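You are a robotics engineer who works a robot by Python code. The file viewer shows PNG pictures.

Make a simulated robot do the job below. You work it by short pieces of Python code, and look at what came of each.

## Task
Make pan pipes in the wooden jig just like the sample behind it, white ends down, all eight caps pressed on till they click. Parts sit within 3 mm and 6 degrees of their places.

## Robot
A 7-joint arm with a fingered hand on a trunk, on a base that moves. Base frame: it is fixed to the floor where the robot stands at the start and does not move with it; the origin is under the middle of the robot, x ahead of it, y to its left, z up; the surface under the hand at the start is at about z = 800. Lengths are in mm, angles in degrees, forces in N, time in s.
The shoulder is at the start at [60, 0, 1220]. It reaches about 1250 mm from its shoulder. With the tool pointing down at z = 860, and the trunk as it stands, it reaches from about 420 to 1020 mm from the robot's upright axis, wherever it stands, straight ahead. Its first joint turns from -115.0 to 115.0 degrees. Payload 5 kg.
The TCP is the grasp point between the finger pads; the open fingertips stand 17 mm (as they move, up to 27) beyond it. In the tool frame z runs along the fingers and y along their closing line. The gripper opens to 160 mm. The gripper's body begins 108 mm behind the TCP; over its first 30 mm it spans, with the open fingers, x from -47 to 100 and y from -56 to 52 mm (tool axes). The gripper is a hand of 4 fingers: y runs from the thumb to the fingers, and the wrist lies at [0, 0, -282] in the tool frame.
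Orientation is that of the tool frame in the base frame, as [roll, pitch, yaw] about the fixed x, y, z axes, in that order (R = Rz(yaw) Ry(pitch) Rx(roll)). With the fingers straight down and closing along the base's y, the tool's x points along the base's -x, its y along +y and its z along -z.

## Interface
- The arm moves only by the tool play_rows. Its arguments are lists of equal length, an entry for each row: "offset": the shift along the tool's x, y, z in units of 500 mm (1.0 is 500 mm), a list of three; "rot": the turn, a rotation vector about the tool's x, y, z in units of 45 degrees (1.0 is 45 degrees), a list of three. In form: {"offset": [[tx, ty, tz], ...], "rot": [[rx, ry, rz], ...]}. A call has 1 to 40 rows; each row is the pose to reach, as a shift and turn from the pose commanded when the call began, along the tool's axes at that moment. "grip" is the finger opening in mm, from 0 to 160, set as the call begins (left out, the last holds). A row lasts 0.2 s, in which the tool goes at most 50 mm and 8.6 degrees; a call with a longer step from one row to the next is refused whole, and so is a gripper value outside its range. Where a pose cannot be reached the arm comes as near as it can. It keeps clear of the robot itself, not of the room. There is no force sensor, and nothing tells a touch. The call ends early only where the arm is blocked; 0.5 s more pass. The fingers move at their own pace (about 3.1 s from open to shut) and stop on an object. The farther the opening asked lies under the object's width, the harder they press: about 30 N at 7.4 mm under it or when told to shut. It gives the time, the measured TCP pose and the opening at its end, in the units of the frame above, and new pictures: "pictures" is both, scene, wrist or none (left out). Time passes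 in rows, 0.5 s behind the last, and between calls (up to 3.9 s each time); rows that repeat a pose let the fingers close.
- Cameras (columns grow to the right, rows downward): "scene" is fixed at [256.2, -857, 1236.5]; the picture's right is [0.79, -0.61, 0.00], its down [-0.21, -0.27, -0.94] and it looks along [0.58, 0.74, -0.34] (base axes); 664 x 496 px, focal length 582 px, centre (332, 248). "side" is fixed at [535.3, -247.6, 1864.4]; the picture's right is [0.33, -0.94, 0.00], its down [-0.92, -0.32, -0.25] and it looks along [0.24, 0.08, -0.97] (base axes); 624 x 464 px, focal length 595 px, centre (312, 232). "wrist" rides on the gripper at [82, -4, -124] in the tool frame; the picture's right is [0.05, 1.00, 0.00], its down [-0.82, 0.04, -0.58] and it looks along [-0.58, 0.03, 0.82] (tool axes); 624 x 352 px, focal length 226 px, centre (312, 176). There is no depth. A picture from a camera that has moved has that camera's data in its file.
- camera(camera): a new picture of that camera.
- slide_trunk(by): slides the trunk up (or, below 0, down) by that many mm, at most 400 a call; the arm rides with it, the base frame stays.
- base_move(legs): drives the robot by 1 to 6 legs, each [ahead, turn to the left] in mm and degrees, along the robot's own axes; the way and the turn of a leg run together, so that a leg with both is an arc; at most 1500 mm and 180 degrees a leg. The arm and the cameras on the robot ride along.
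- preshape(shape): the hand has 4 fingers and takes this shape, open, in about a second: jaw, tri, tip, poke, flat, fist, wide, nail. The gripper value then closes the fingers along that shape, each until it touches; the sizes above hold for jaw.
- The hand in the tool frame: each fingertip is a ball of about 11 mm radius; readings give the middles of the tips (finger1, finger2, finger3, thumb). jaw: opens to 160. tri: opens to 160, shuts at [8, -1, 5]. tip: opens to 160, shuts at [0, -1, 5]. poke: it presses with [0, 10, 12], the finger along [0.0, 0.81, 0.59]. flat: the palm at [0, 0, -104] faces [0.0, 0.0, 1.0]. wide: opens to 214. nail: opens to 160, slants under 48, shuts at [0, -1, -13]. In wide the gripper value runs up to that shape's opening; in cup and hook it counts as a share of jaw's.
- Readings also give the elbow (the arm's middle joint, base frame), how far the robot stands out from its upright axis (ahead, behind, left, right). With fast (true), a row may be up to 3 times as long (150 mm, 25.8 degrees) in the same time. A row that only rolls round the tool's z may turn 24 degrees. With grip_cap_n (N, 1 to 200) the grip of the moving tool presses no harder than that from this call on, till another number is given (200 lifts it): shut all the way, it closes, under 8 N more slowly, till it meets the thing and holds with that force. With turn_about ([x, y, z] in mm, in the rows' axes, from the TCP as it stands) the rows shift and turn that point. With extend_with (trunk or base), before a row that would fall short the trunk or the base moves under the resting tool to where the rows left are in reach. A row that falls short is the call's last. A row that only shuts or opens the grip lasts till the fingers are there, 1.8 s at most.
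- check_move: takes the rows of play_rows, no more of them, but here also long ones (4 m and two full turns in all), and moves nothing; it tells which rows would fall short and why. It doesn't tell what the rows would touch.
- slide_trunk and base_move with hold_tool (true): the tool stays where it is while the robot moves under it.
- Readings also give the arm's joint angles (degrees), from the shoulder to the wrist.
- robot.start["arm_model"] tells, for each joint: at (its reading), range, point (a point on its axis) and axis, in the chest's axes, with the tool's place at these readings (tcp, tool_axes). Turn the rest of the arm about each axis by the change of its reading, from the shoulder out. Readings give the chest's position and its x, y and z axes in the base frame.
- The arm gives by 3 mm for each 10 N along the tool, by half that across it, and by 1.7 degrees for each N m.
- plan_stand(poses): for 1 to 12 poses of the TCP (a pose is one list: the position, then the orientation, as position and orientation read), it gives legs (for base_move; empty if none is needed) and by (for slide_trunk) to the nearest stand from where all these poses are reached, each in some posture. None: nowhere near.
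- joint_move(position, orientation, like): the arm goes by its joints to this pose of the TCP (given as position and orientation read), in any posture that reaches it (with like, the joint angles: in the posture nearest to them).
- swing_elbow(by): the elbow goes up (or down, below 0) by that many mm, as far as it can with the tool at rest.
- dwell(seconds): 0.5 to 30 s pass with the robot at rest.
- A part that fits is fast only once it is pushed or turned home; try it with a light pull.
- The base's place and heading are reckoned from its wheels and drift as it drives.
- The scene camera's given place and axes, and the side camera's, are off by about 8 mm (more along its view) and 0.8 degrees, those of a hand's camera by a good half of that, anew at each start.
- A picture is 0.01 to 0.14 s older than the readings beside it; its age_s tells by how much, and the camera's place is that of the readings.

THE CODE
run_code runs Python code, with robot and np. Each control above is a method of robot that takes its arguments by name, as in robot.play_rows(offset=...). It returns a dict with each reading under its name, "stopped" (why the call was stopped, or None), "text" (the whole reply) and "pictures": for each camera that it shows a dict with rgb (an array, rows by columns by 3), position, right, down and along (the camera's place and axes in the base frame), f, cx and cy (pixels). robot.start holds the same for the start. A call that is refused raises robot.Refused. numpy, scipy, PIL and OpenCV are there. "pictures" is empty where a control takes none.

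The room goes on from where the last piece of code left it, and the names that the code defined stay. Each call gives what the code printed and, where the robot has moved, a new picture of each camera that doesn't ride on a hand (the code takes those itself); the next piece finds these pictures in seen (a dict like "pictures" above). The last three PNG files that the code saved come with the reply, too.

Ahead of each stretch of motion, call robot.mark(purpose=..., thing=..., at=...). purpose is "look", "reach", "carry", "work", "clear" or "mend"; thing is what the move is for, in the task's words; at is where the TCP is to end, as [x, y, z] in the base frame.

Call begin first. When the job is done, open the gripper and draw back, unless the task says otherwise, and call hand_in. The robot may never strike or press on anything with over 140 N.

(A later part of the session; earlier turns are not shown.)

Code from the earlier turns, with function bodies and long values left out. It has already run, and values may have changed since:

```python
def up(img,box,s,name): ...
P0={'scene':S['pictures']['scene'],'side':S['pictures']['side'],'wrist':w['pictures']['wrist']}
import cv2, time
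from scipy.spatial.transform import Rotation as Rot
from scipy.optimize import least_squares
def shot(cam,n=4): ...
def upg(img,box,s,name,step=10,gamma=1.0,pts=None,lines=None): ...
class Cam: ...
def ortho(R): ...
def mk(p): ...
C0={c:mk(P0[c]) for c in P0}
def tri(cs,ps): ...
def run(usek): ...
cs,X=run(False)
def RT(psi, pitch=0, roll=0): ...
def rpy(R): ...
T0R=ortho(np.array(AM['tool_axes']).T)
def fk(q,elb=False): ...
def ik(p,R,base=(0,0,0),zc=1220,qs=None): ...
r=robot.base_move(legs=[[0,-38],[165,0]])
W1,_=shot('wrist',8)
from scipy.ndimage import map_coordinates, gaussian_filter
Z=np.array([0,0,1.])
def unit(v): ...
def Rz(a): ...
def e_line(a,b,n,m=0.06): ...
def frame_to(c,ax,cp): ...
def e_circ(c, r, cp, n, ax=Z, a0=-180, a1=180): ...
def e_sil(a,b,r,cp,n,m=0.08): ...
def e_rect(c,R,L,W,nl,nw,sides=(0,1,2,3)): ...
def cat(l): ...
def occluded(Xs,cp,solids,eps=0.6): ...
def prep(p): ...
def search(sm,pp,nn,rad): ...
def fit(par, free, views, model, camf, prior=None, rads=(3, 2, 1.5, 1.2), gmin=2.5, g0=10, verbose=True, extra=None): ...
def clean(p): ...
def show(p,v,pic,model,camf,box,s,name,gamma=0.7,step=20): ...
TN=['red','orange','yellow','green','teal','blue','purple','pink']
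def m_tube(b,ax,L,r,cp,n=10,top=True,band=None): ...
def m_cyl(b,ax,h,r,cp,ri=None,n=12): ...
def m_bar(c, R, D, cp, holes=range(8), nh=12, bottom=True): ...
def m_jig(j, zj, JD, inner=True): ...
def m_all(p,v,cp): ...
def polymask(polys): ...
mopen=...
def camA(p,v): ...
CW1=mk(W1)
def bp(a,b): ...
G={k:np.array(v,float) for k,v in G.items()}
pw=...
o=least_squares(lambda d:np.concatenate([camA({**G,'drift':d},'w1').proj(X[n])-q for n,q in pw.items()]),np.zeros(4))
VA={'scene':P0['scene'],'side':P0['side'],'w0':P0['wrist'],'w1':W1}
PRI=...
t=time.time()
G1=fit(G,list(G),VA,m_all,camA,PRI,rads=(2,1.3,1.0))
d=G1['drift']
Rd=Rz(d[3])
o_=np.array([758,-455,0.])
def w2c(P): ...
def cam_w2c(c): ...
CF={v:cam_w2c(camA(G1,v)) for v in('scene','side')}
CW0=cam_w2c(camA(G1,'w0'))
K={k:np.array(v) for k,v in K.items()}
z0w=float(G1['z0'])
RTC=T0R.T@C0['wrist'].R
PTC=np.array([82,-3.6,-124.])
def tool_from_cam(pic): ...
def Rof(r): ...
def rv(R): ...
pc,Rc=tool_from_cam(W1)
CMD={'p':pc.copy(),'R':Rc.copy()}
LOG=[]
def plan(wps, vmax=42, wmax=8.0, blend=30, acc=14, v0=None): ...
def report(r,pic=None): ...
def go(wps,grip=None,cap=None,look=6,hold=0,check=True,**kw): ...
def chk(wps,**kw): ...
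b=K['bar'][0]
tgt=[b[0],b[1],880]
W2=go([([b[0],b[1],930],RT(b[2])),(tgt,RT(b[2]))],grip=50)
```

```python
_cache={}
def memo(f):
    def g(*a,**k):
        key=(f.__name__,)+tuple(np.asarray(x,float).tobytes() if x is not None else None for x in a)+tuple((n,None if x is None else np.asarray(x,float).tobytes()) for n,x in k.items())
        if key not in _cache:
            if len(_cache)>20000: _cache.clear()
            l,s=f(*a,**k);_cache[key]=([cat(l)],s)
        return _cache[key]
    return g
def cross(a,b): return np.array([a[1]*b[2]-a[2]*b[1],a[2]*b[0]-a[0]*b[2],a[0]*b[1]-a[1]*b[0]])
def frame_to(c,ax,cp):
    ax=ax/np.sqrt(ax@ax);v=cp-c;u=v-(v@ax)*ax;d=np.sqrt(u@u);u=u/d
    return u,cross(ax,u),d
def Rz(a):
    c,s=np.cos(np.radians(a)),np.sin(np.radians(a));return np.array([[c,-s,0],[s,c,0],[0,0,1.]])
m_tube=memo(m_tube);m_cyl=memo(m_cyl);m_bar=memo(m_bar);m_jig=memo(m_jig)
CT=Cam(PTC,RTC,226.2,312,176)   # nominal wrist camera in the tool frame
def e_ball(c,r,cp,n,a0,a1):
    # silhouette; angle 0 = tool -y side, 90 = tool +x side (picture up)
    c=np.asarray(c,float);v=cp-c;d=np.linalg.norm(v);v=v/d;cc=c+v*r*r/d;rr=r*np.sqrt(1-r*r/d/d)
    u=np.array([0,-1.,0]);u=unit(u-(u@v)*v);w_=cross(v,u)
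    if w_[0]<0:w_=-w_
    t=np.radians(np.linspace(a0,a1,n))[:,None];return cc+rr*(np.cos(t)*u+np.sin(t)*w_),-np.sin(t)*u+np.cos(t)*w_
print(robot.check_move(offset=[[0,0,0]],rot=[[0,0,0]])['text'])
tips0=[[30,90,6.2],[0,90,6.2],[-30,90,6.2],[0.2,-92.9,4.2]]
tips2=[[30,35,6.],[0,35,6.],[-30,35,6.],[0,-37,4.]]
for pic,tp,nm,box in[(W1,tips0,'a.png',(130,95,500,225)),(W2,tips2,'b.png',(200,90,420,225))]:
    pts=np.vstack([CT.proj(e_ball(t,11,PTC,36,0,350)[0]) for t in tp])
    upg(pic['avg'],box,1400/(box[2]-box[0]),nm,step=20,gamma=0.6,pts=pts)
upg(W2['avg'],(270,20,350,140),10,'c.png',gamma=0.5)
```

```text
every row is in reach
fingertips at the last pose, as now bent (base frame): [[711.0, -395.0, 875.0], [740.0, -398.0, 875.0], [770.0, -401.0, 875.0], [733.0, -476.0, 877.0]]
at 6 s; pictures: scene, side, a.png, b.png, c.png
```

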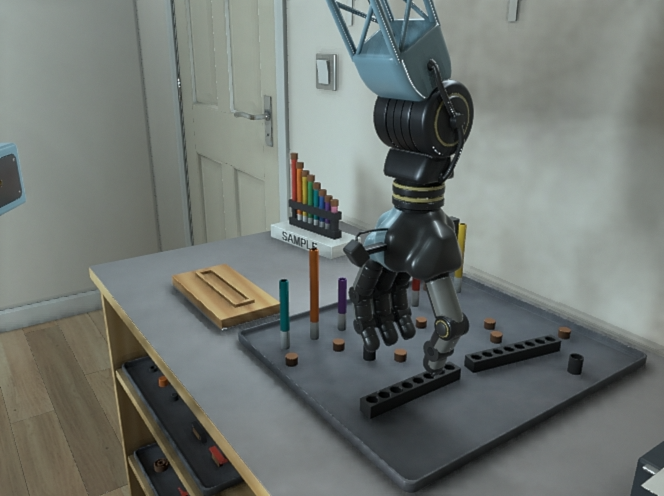

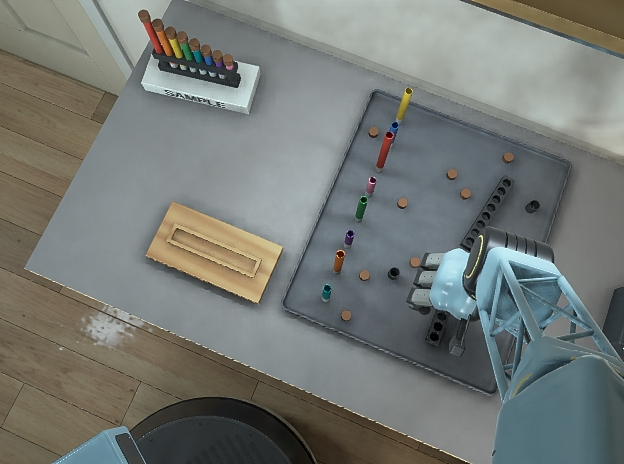

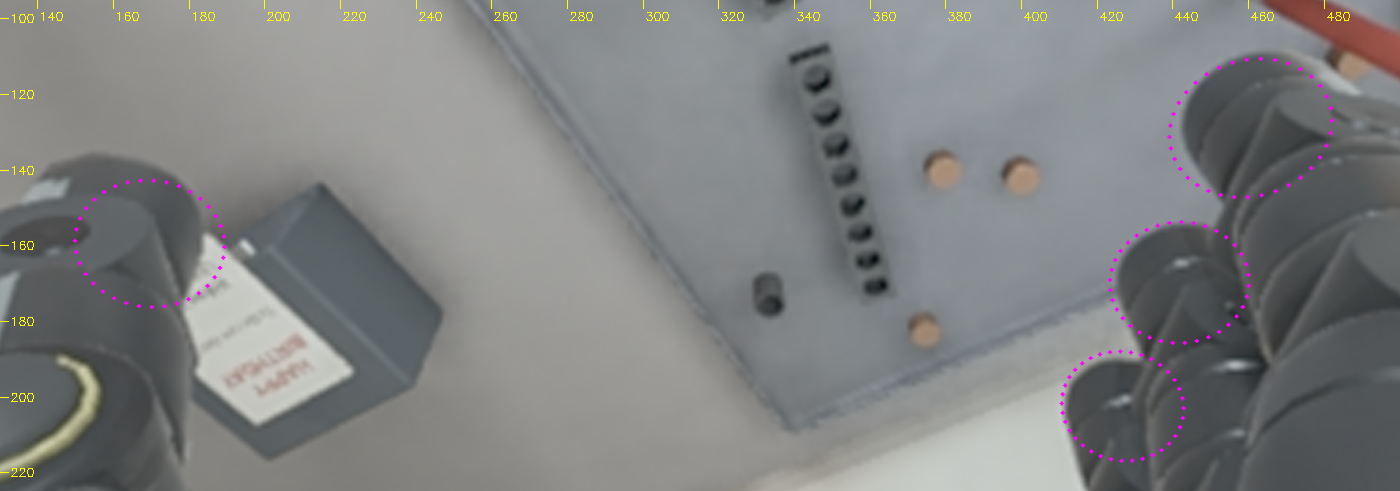

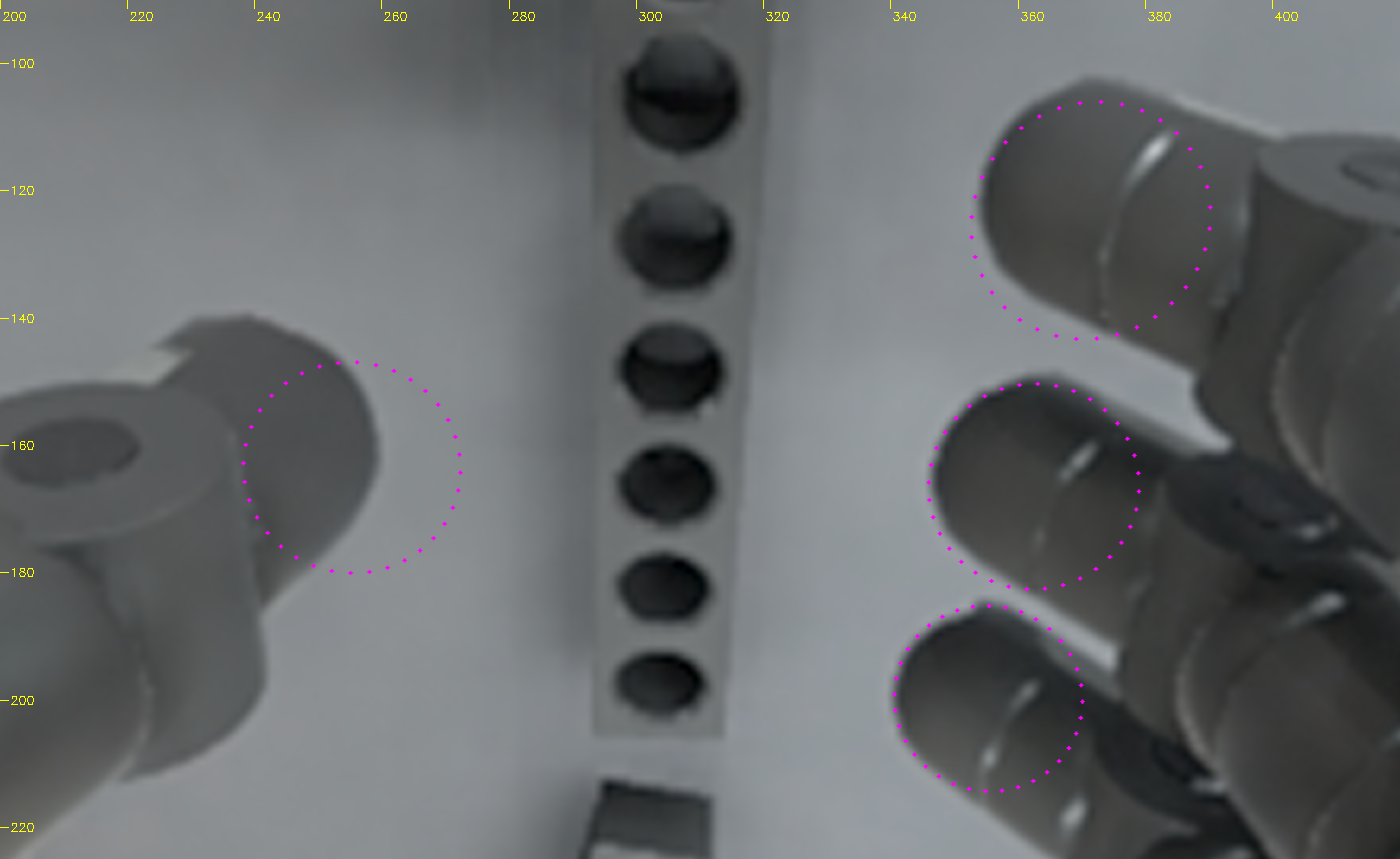

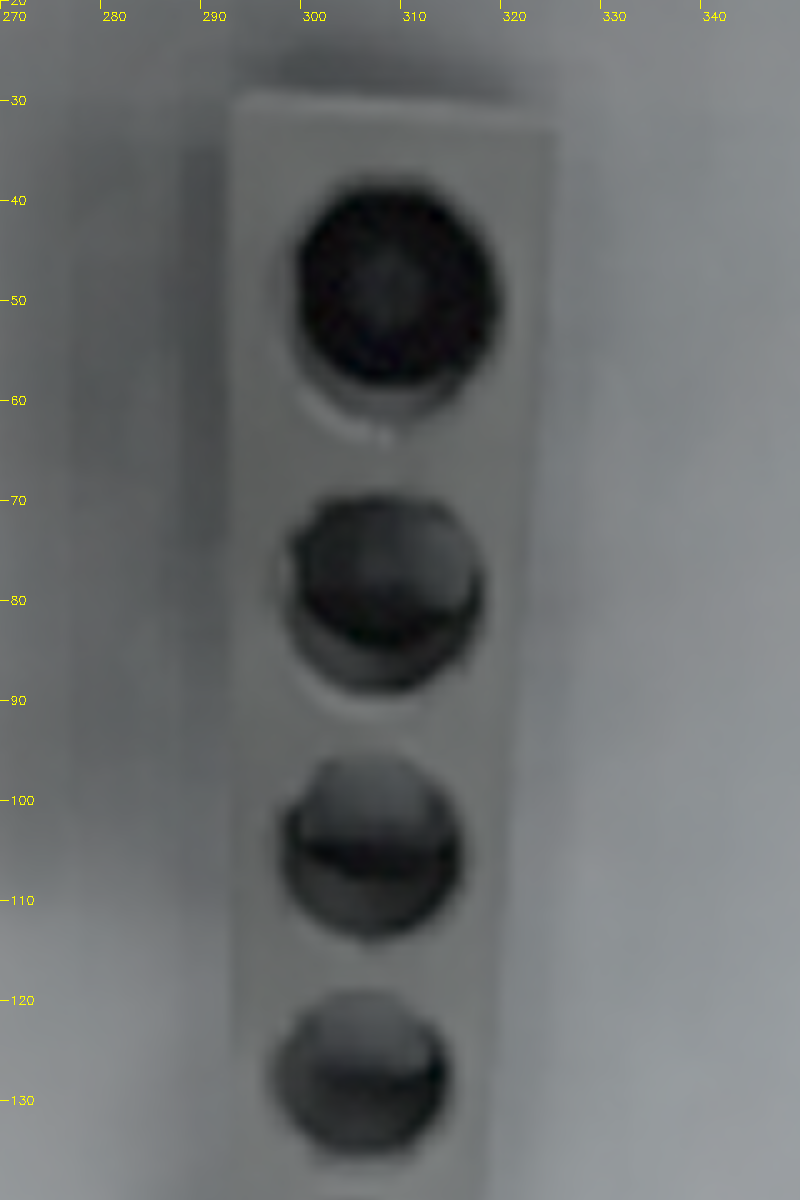

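```python
def fingermask(pic,tips=None,pad=3):
    # rough mask of the hand: capsules from each tip back to the knuckles
    tips=tips or pic['r']['fingertips'];m=np.zeros((352,624),np.uint8)
    for i,t in enumerate(tips):
        t=np.array(t,float)
        if i==3: ch=[(t+[0,-3,0],14.5),(t+[0,-20,-14],17),(np.array([0,min(t[1]-30,-62),-50]),19),(np.array([0,-45,-105]),19)]
        else: ch=[(t,12),(t+[0,17,-14],14),(np.array([t[0],max(t[1]+28,55),-48]),17),(np.array([t[0],42,-105]),17)]
        for (a,ra),(b,rb) in zip(ch[:-1],ch[1:]):
            for s in np.linspace(0,1,12):
                c=a+s*(b-a);q=CT.proj(e_ball(c,ra+s*(rb-ra),PTC,16,0,337.5)[0])
                if ((c-PTC)@RTC[:,2])>30: cv2.fillPoly(m,[np.clip(q,-3000,3000).astype(np.int32)],1)
    return cv2.dilate(m,np.ones((2*pad+1,2*pad+1),np.uint8))>0
W2['mask']=fingermask(W2)
def wcam(pic,dw,dv=None):
    c=mk(pic).mod(np.asarray(dw,float))
    if dv is not None:
        p,R=tool_from_cam(pic);Rv=Rot.from_rotvec(np.radians(dv[3:6])).as_matrix()
        c=Cam(p+Rv@(c.pos-p)+dv[:3],Rv@c.R,c.f,c.cx,c.cy)
    return c
_cc={}
def wcam_c(pic,dw,dv=None):
    key=(id(pic),np.asarray(dw,float).tobytes(),None if dv is None else np.asarray(dv,float).tobytes())
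    if key not in _cc:
        if len(_cc)>5000:_cc.clear()
        _cc[key]=wcam(pic,dw,dv)
    return _cc[key]
def camB(p,v):
    if v in('scene','side'): return CF[v].mod(p['d'+v])
    if v=='w0': return CW0.mod(p['dw0'])
    return wcam_c(VB[v],p['dw'],p['v'+v])
VB={'scene':P0['scene'],'side':P0['side'],'w0':P0['wrist'],'w1':W1,'w2':W2}
H={k:np.array(v) for k,v in K.items() if k!='drift'}
H.update(dscene=np.zeros(6),dside=np.zeros(6),dw0=np.zeros(6),vw1=np.zeros(6),vw2=np.zeros(6))
PV=(0,[.6,.6,.6,.1,.1,.1])
PRI={'dscene':(0,[8,8,9,.8,.8,.8]),'dside':(0,[8,8,9,.8,.8,.8]),'dw0':(0,[6,6,6,.6,.6,.6]),'dw':(0,[2.7,2.7,4,.3,.3,.3]),'vw1':PV,'vw2':PV}
show(H,'w2',W2,m_all,camB,(200,0,624,320),3,'a.png')
o=upg(W2['avg']*(1-0.5*W2['mask'][...,None]*np.array([1,0,1])),(0,0,624,352),2,'b.png',step=0)
```

```text
at 6 s; pictures: a.png, b.png
```

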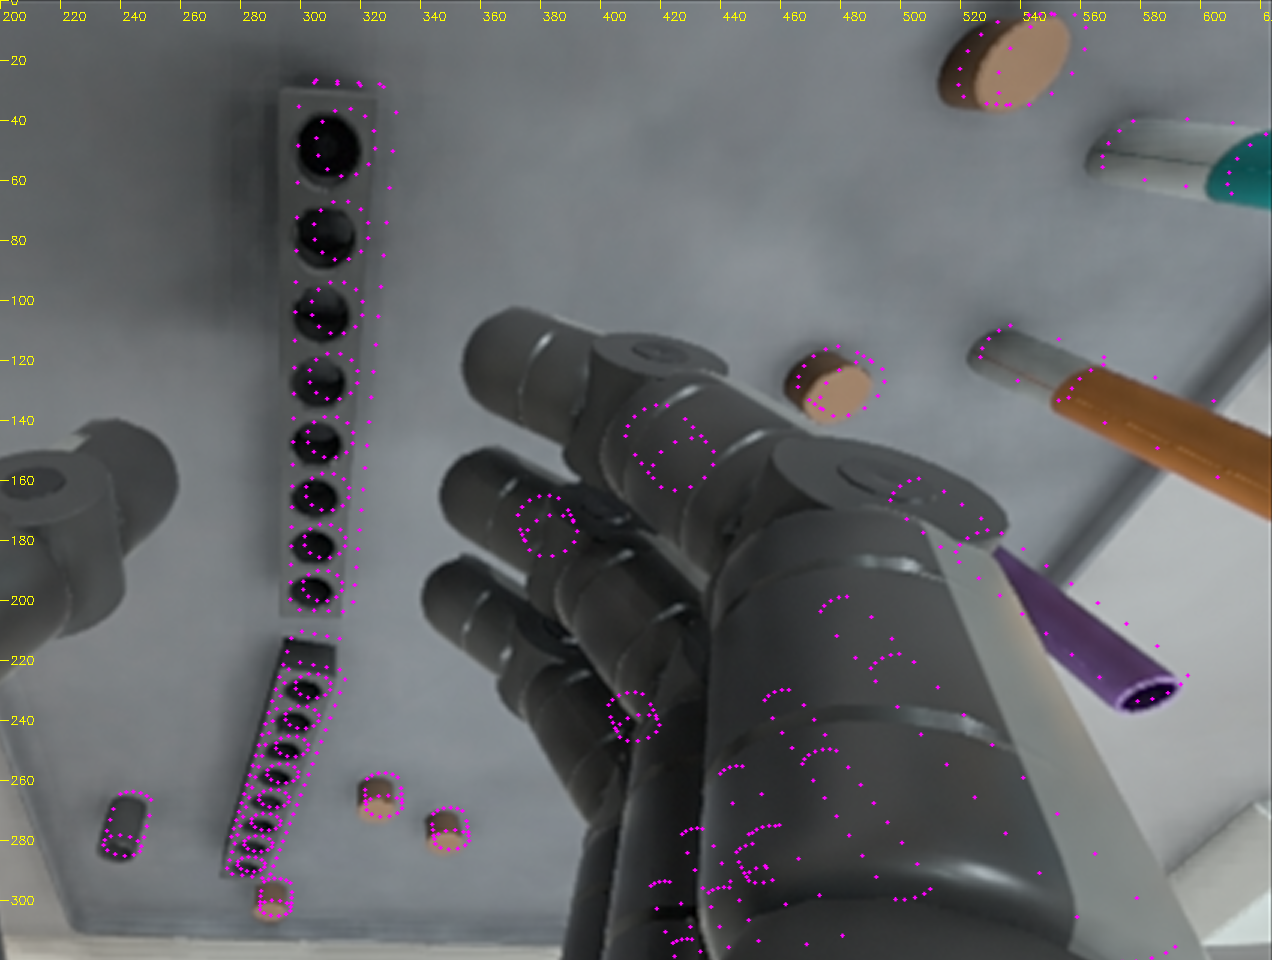

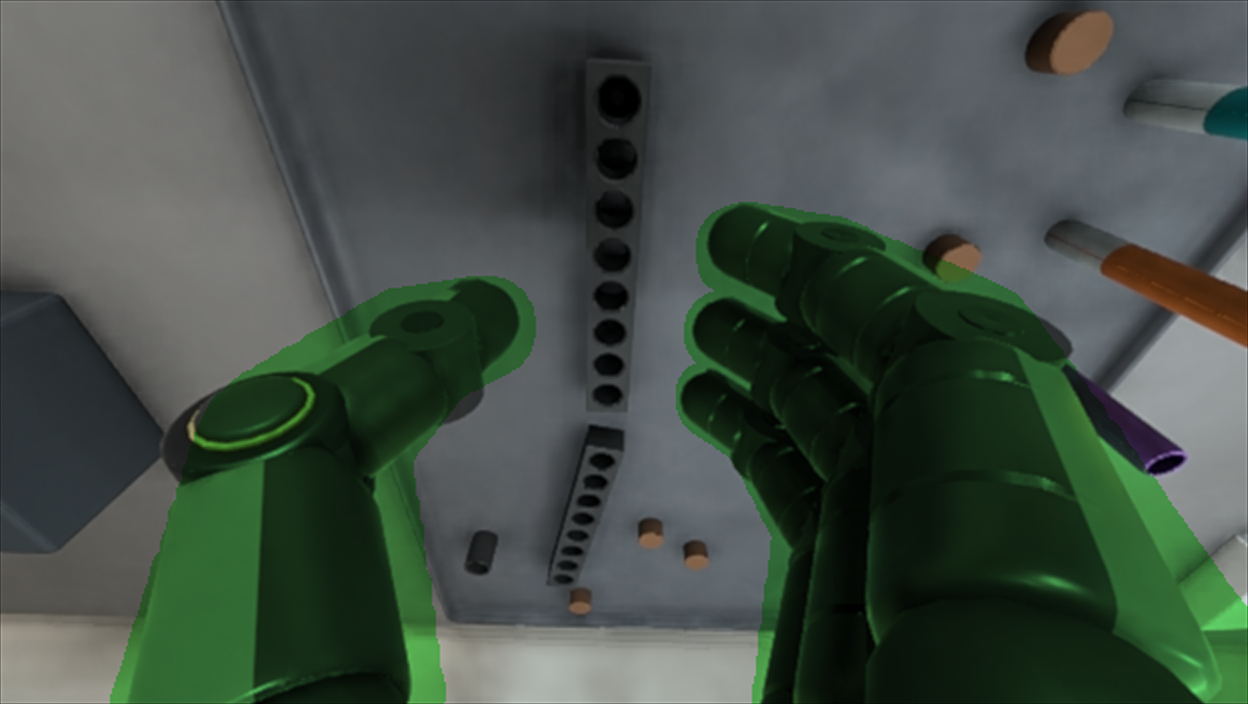

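```python
W2b,_=shot('wrist',8);print(tool_from_cam(W2b)[0],tool_from_cam(W2)[0],abs(W2b['avg']-W2['avg']).mean())
H['vw2']=np.array([-1.5,4,0,0,0,0.])
a=fit(H,['vw2'],{'w2':W2},m_all,camB,{'vw2':(0,[5,5,5,.5,.5,.5])},rads=(4,3,2,1.5));print(a['vw2'])
H=clean(a)
t=time.time()
H1=fit(H,list(H),VB,m_all,camB,PRI,rads=(1.5,1.2));print(time.time()-t)
for k in H: print(k,H1[k].round(2).tolist(), H1['_sd'][k].round(2).tolist() if H1[k].size<8 else '')
show(H1,'w2',W2,m_all,camB,(200,0,624,320),3,'a.png')
```

```text
[ 737.78 -433.03  879.66] [ 737.78 -433.03  879.66] 2.3109472
{'w2': (483, 0.25)}
[-1.5   4.06 -1.35  0.23 -0.04 -0.21]
{'scene': (997, 0.19), 'side': (991, 0.23), 'w0': (681, 0.18), 'w1': (555, 0.24), 'w2': (480, 0.23)}
14.855549812316895
dscene [5.16, -2.37, 6.48, -0.03, -0.09, -0.05] [2.69, 2.64, 2.53, 0.03, 0.21, 0.08]
dside [2.54, -3.82, 4.75, 0.02, -0.02, -0.12] [1.78, 2.16, 3.44, 0.08, 0.08, 0.21]
dw [4.0, 1.75, 2.16, 0.12, -0.2, -0.21] [1.34, 1.8, 2.44, 0.08, 0.15, 0.18]
z0 808.71 3.01
txy [[945.53, -254.08], [738.94, -235.15], [1048.37, -263.76], [842.33, -244.62], [687.46, -230.43], [996.68, -259.25], [790.67, -239.75], [893.69, -249.64]] 
tL [160.72, 144.38, 128.28, 120.43, 106.48, 95.08, 83.54, 79.99] 
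rt 6.45 0.04
band 29.71 0.14
cxy [[667.85, -273.21], [745.88, -284.01], [794.69, -363.46], [895.04, -313.39], [1013.8, -224.2], [976.08, -385.95], [946.9, -419.02], [1039.76, -478.05]] 
cap [11.81, 8.61] [0.09, 0.04]
sxy [[762.69, -332.42], [957.23, -540.69]] [[1.52, 1.39], [1.79, 1.74]]
sp [22.41, 8.75] [0.18, 0.08]
bar [[743.3, -434.07, -5.3], [922.68, -465.66, -16.75]] [[1.43, 1.34, 0.22], [1.68, 1.61, 0.22]]
BD [155.42, 21.83, 16.6, 18.94, 6.82] [0.55, 0.11, 0.09, 0.07, 0.04]
jig [706.15, -16.93, 84.47] [2.14, 1.89, 0.22]
zj 826.32 2.99
JD [218.99, 109.61, 6.48, 157.61, 24.1, 169.05, 35.49] [0.79, 0.4, 0.17, 0.66, 0.17, 0.75, 0.2]
dw0 [-3.34, 2.99, 2.0, -0.09, 0.14, -0.07] [2.24, 2.53, 2.73, 0.04, 0.13, 0.18]
vw1 [0.16, -0.43, 0.24, -0.08, 0.12, 0.1] [0.56, 0.56, 0.56, 0.08, 0.08, 0.07]
vw2 [-0.27, 0.46, -0.22, 0.09, -0.04, -0.1] [0.56, 0.56, 0.57, 0.08, 0.08, 0.07]
at 6 s; pictures: a.png
```

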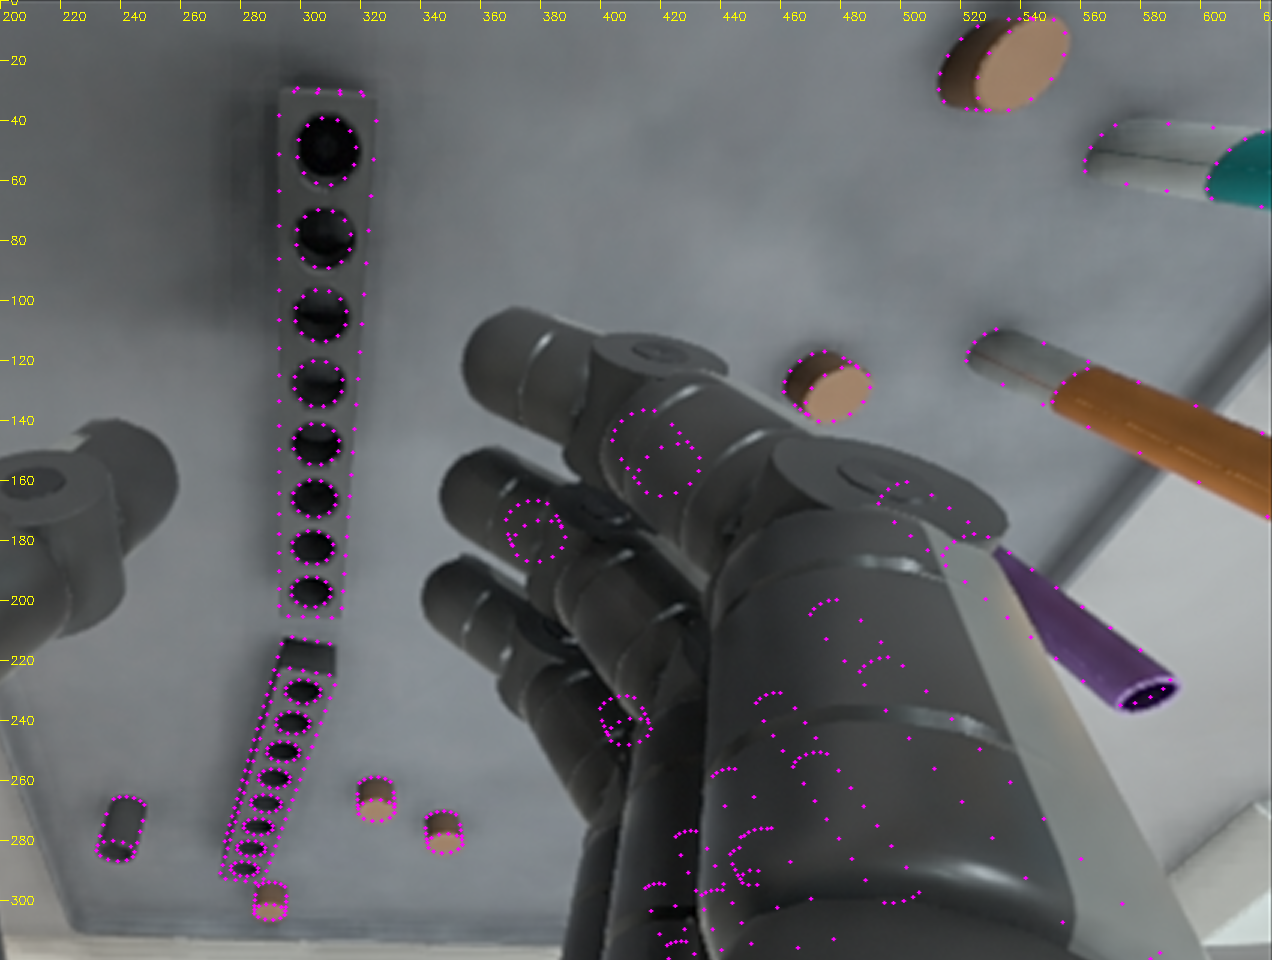

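```python
S2,_=shot('scene',6);D2,_=shot('side',6)
def tipsworld(p,R,tips): return [p+R@np.array(t) for t in tips]
def ballpts(c,r,cam,n=24):
    v=unit(cam.pos-c);u=unit(cross(v,Z));w_=cross(v,u);t=np.linspace(0,2*np.pi,n,endpoint=False)[:,None]
    return cam.proj(c+r*(np.cos(t)*u+np.sin(t)*w_))
cS=camB(H1,'scene');cD=camB(H1,'side')
p,R=tool_from_cam(W2);p=p+H1['vw2'][:3]
pts=np.vstack([ballpts(c,11,cS) for c in tipsworld(p,R,W2['r']['fingertips'])])
upg(S2['avg'],(340,290,480,390),10,'a.png',gamma=0.5,pts=pts)
pts=np.vstack([ballpts(c,11,cS) for c in tipsworld(w2c([706,129.2,1120.9]),Rd.T@T0R,tips0)])
upg(P0['scene']['avg'],(120,60,230,135),12,'b.png',gamma=0.5,pts=pts)
S1=r['pictures']['scene'];p,R=tool_from_cam(W1);p=p+H1['vw1'][:3]
pts=np.vstack([ballpts(c,11,cS) for c in tipsworld(p,R,tips0)])
upg(S1['rgb'],(390,110,500,195),12,'c.png',gamma=0.5,pts=pts)
```

```text
at 6 s; pictures: a.png, b.png, c.png
```

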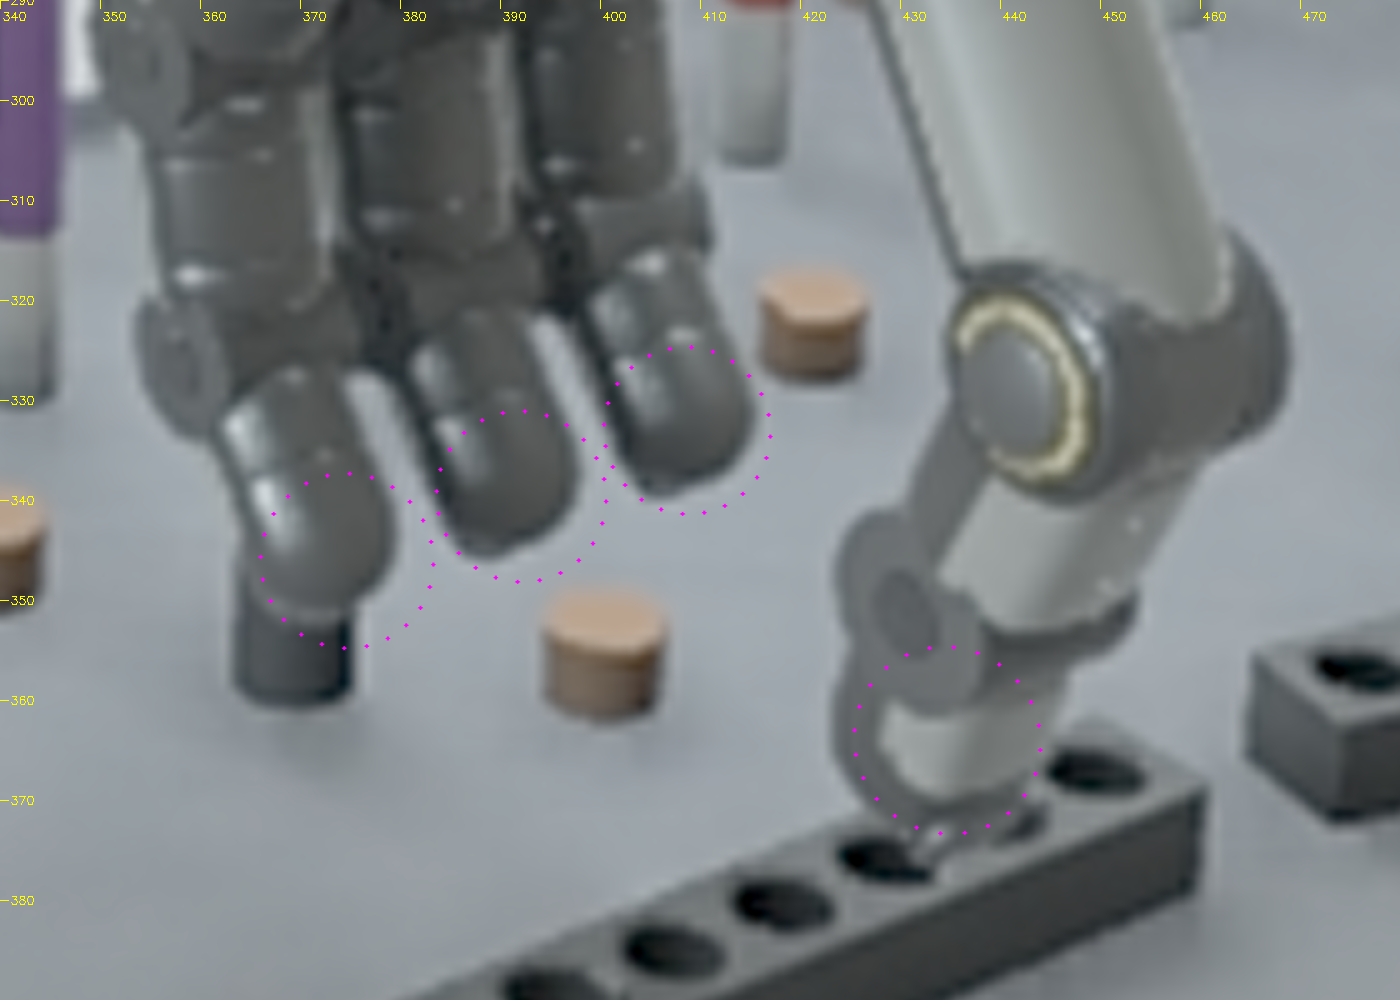

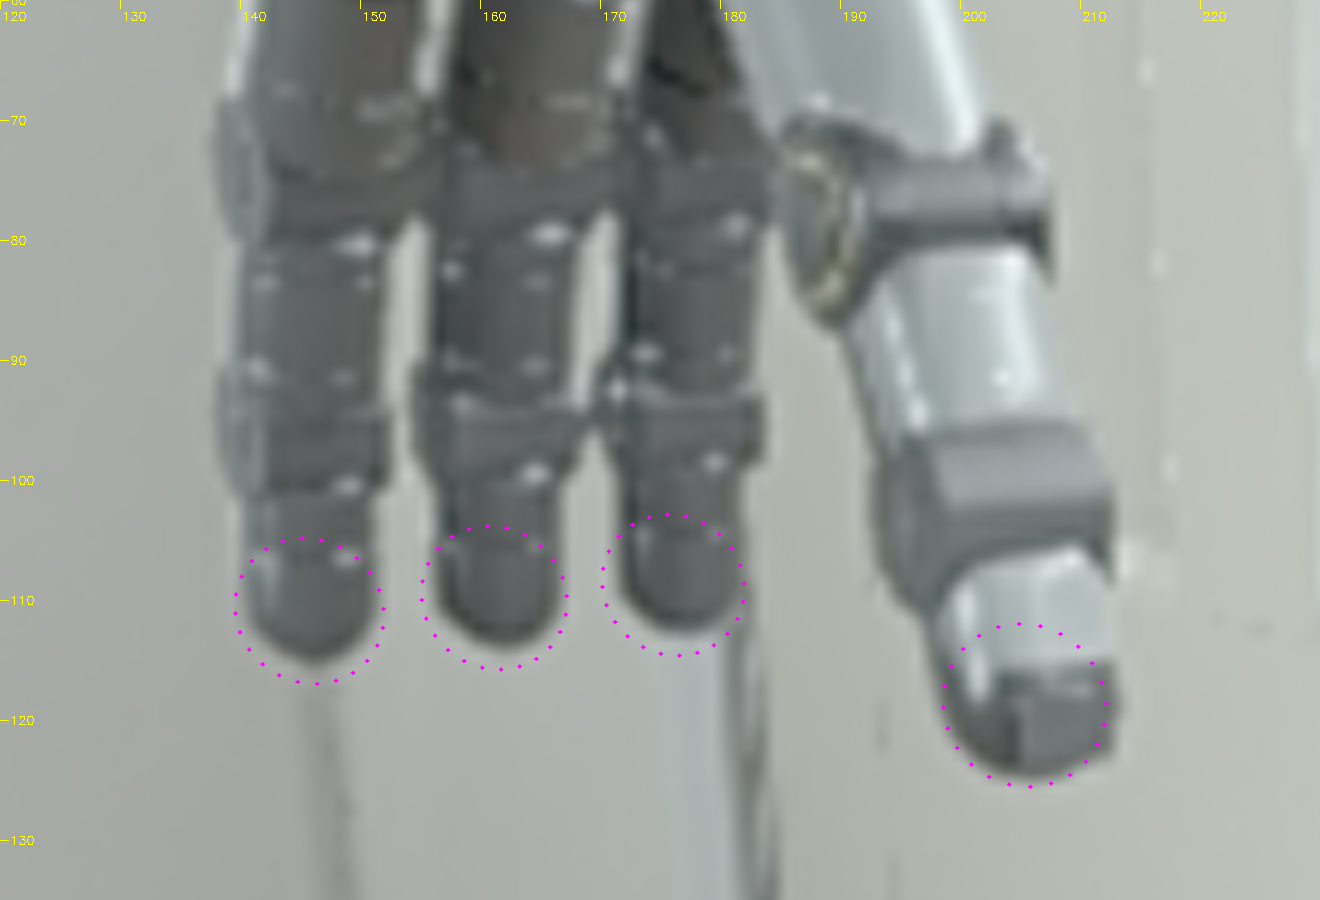

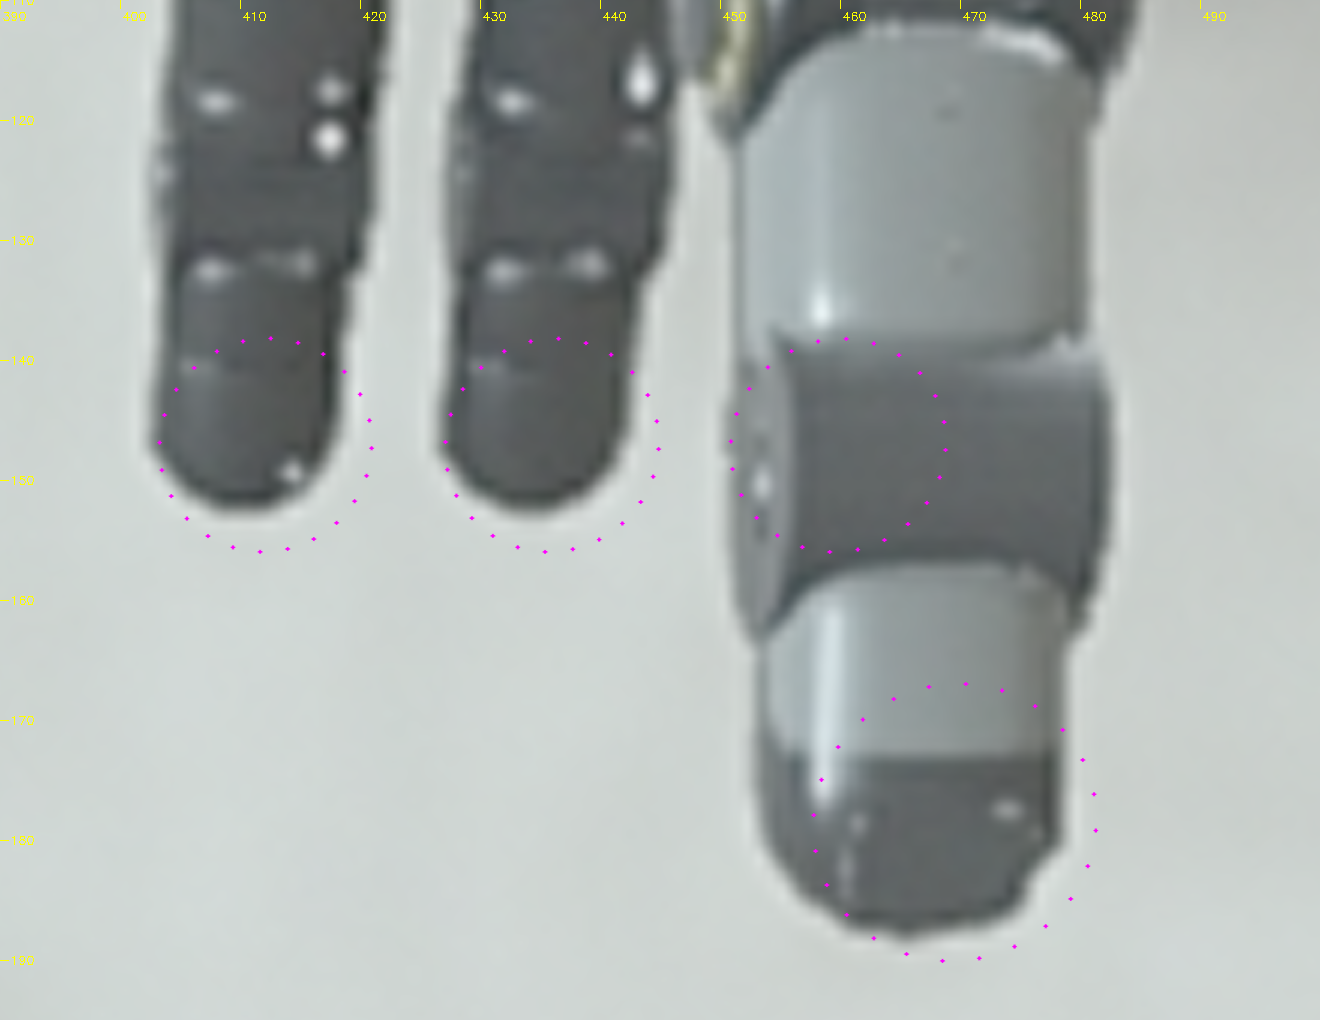

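```python
W3=go([([743,-438,850],RT(-5.3),25),([743,-438,826],RT(-5.3),14)],grip=34,hold=0)
W3['mask']=fingermask(W3)
S3,_=shot('scene',6)
upg(W3['avg'],(200,0,440,260),4,'a.png',gamma=0.6)
p,R=tool_from_cam(W3)
pts=np.vstack([ballpts(c,rr,cS) for c,rr in zip(tipsworld(p,R,W3['r']['fingertips']),[10,10,10,12])])
upg(S3['avg'],(350,330,480,425),10,'b.png',gamma=0.5,pts=pts)
```

```text
rows 5 t=7.5 gap=32.0 stopped=None | cmd [ 743. -438.  826.] | read-cmd [-0.7  1.8 -0.1] [ 0.22  0.18 -0.2 ] | cam-cmd [-0.78 -0.06 -0.74] [ 0.06  0.16 -0.14]
  tips [[30.1, 25.8, 6.2], [-1.1, 26.1, 6.6], [-30.1, 25.9, 5.7], [0.9, -26.6, 2.9]] q [3.9, 51.9, 20.6, 106.1, -35.2, 28.7, -83.0] chest [130.7, -105.8, 1219.8]
at 8 s; pictures: scene, side, a.png, b.png
```

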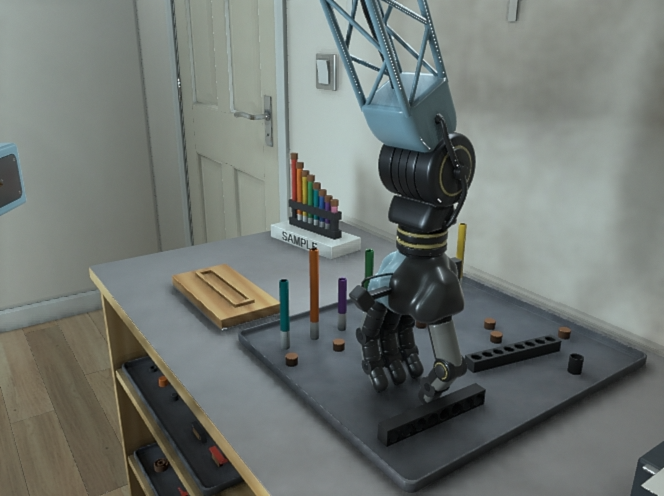

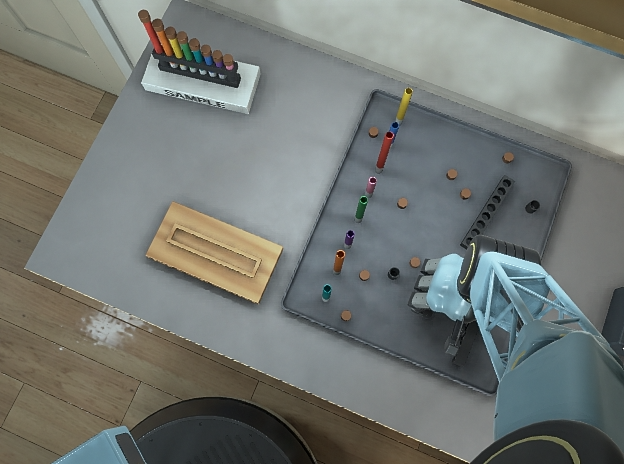

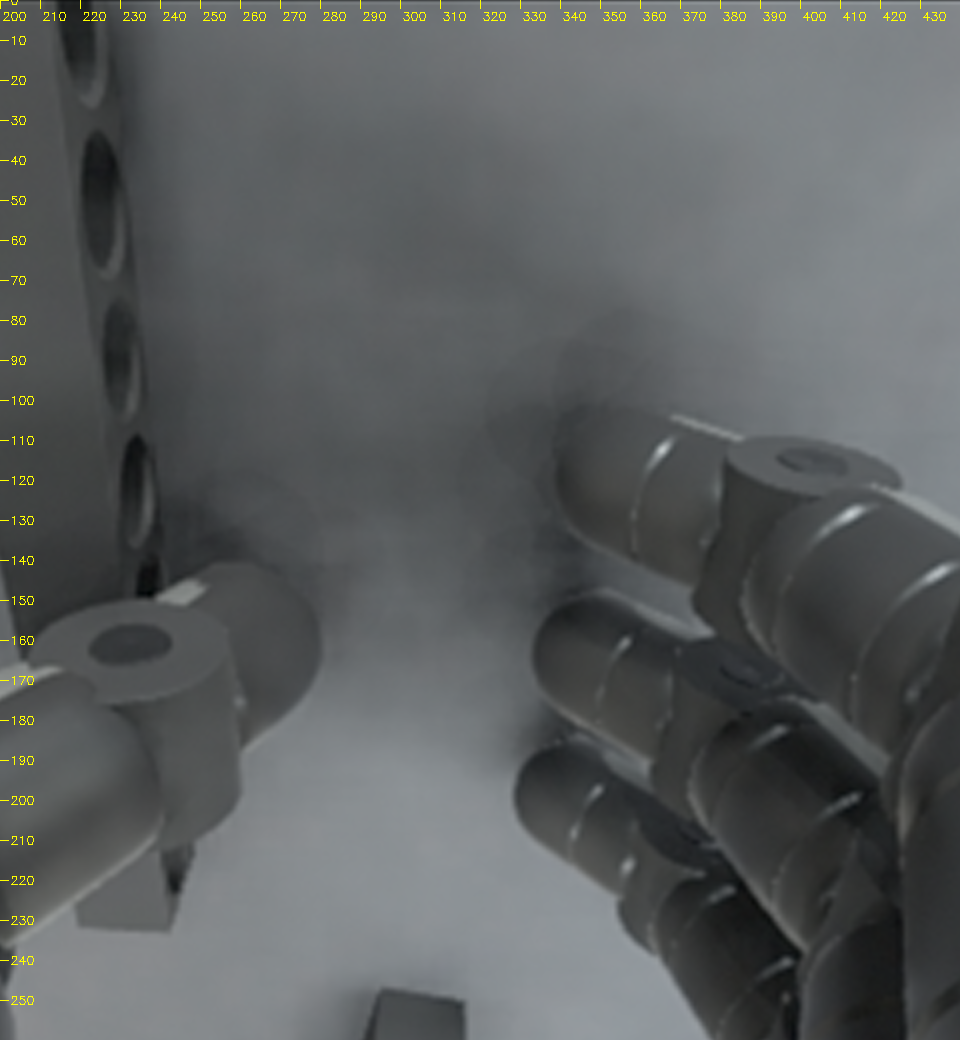

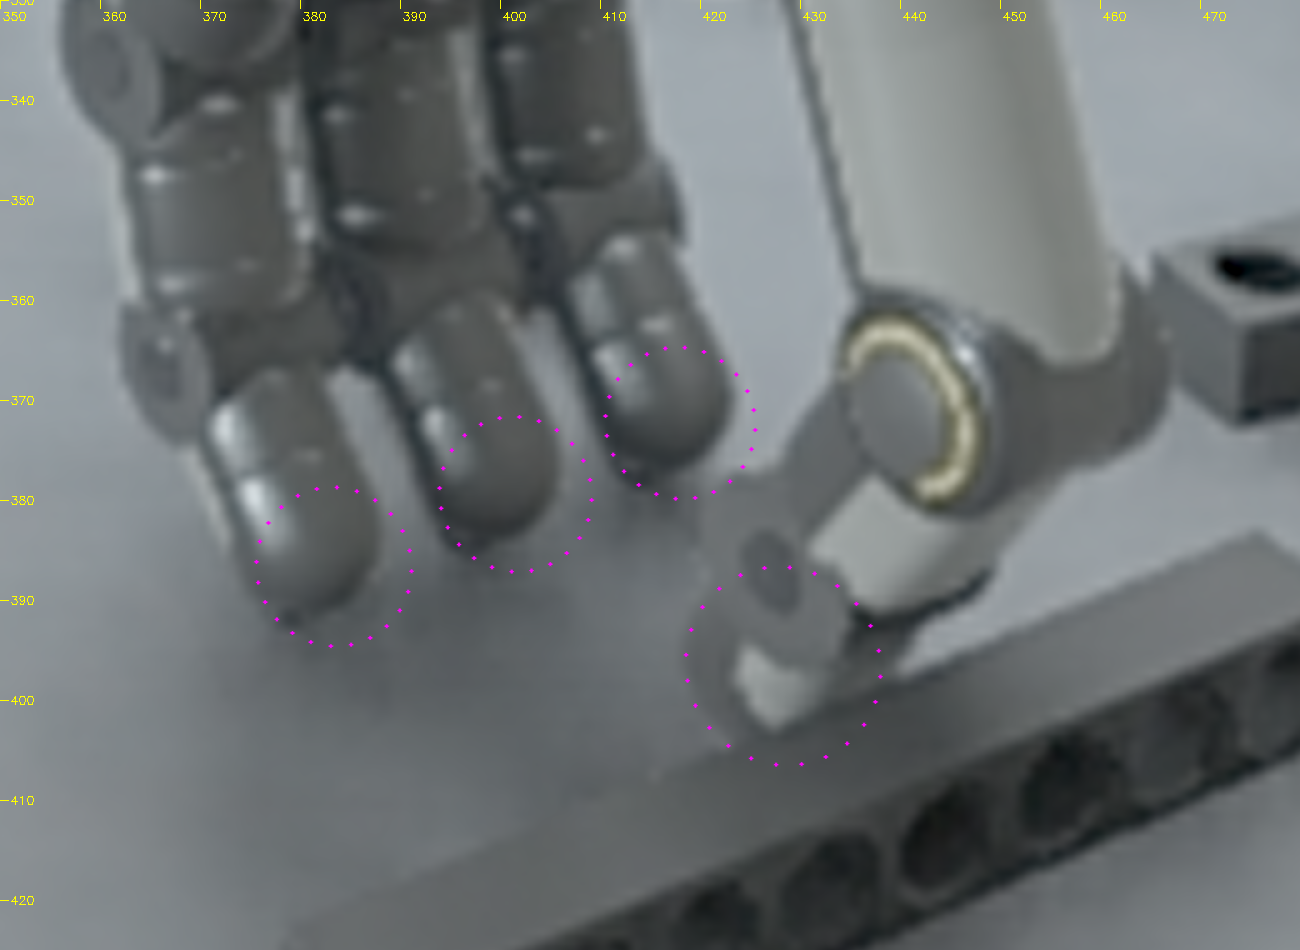

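```python
sv=dict(CMD);CMD.update(p=LOG[0][0],R=LOG[0][1])
o,ro,_,_=plan([([743,-438,850],RT(-5.3),25),([743,-438,826],RT(-5.3),14)]);CMD.update(sv)
print(np.array(o)*500,np.array(ro)*45)
print(W3['r']['text'])
W3b,_=shot('wrist',8);print(tool_from_cam(W3b)[0],abs(W3b['avg']-W3['avg']).mean())
upg(W3b['avg'],(0,0,624,352),2,'a.png',gamma=0.6,step=50)
upg(S3['avg'],(360,370,500,455),10,'b.png',gamma=0.5)
upg(np.hstack([W2['avg'][90:230,180:420],W2b['avg'][90:230,180:420]]),(0,0,480,140),3,'c.png',gamma=0.6,step=0)
```

```text
[[-1.23 -0.72  7.17]
 [-3.87 -2.28 23.11]
 [-5.01 -2.95 35.92]
 [-5.14 -3.03 47.52]
 [-5.14 -3.03 54.  ]] [[ 0.    0.   -0.02]
 [ 0.    0.   -0.07]
 [ 0.    0.   -0.1 ]
 [ 0.    0.   -0.1 ]
 [ 0.    0.   -0.1 ]]
time_s: 7.5
position: [742.3, -436.2, 825.9]
orientation: [179.8, -0.2, 174.5]
finger_gap: 32.0
shape: jaw
fingertips: [[30.1, 25.8, 6.2], [-1.1, 26.1, 6.6], [-30.1, 25.9, 5.7], [0.9, -26.6, 2.9]]
joint angles: [3.9, 51.9, 20.6, 106.1, -35.2, 28.7, -83.0]
elbow: [492.6, -420.8, 1496.6]
joints allow a turn about the tool's z of: [340.0, -110.0]
trunk travel left (down, up): [-575.0, 415.0]
robot x, y, heading: [132.6, -102.5, -39.3]
stands out: [752.0, 310.0, 350.0, 350.0]
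chest position: [130.7, -105.8, 1219.8]
chest axes: [[0.7718, -0.6359, 0.0003], [0.6359, 0.7718, 0.0001], [-0.0003, 0.0001, 1.0]]
[ 742.22 -438.06  825.26] 1.2115139
at 8 s; pictures: a.png, b.png, c.png
```

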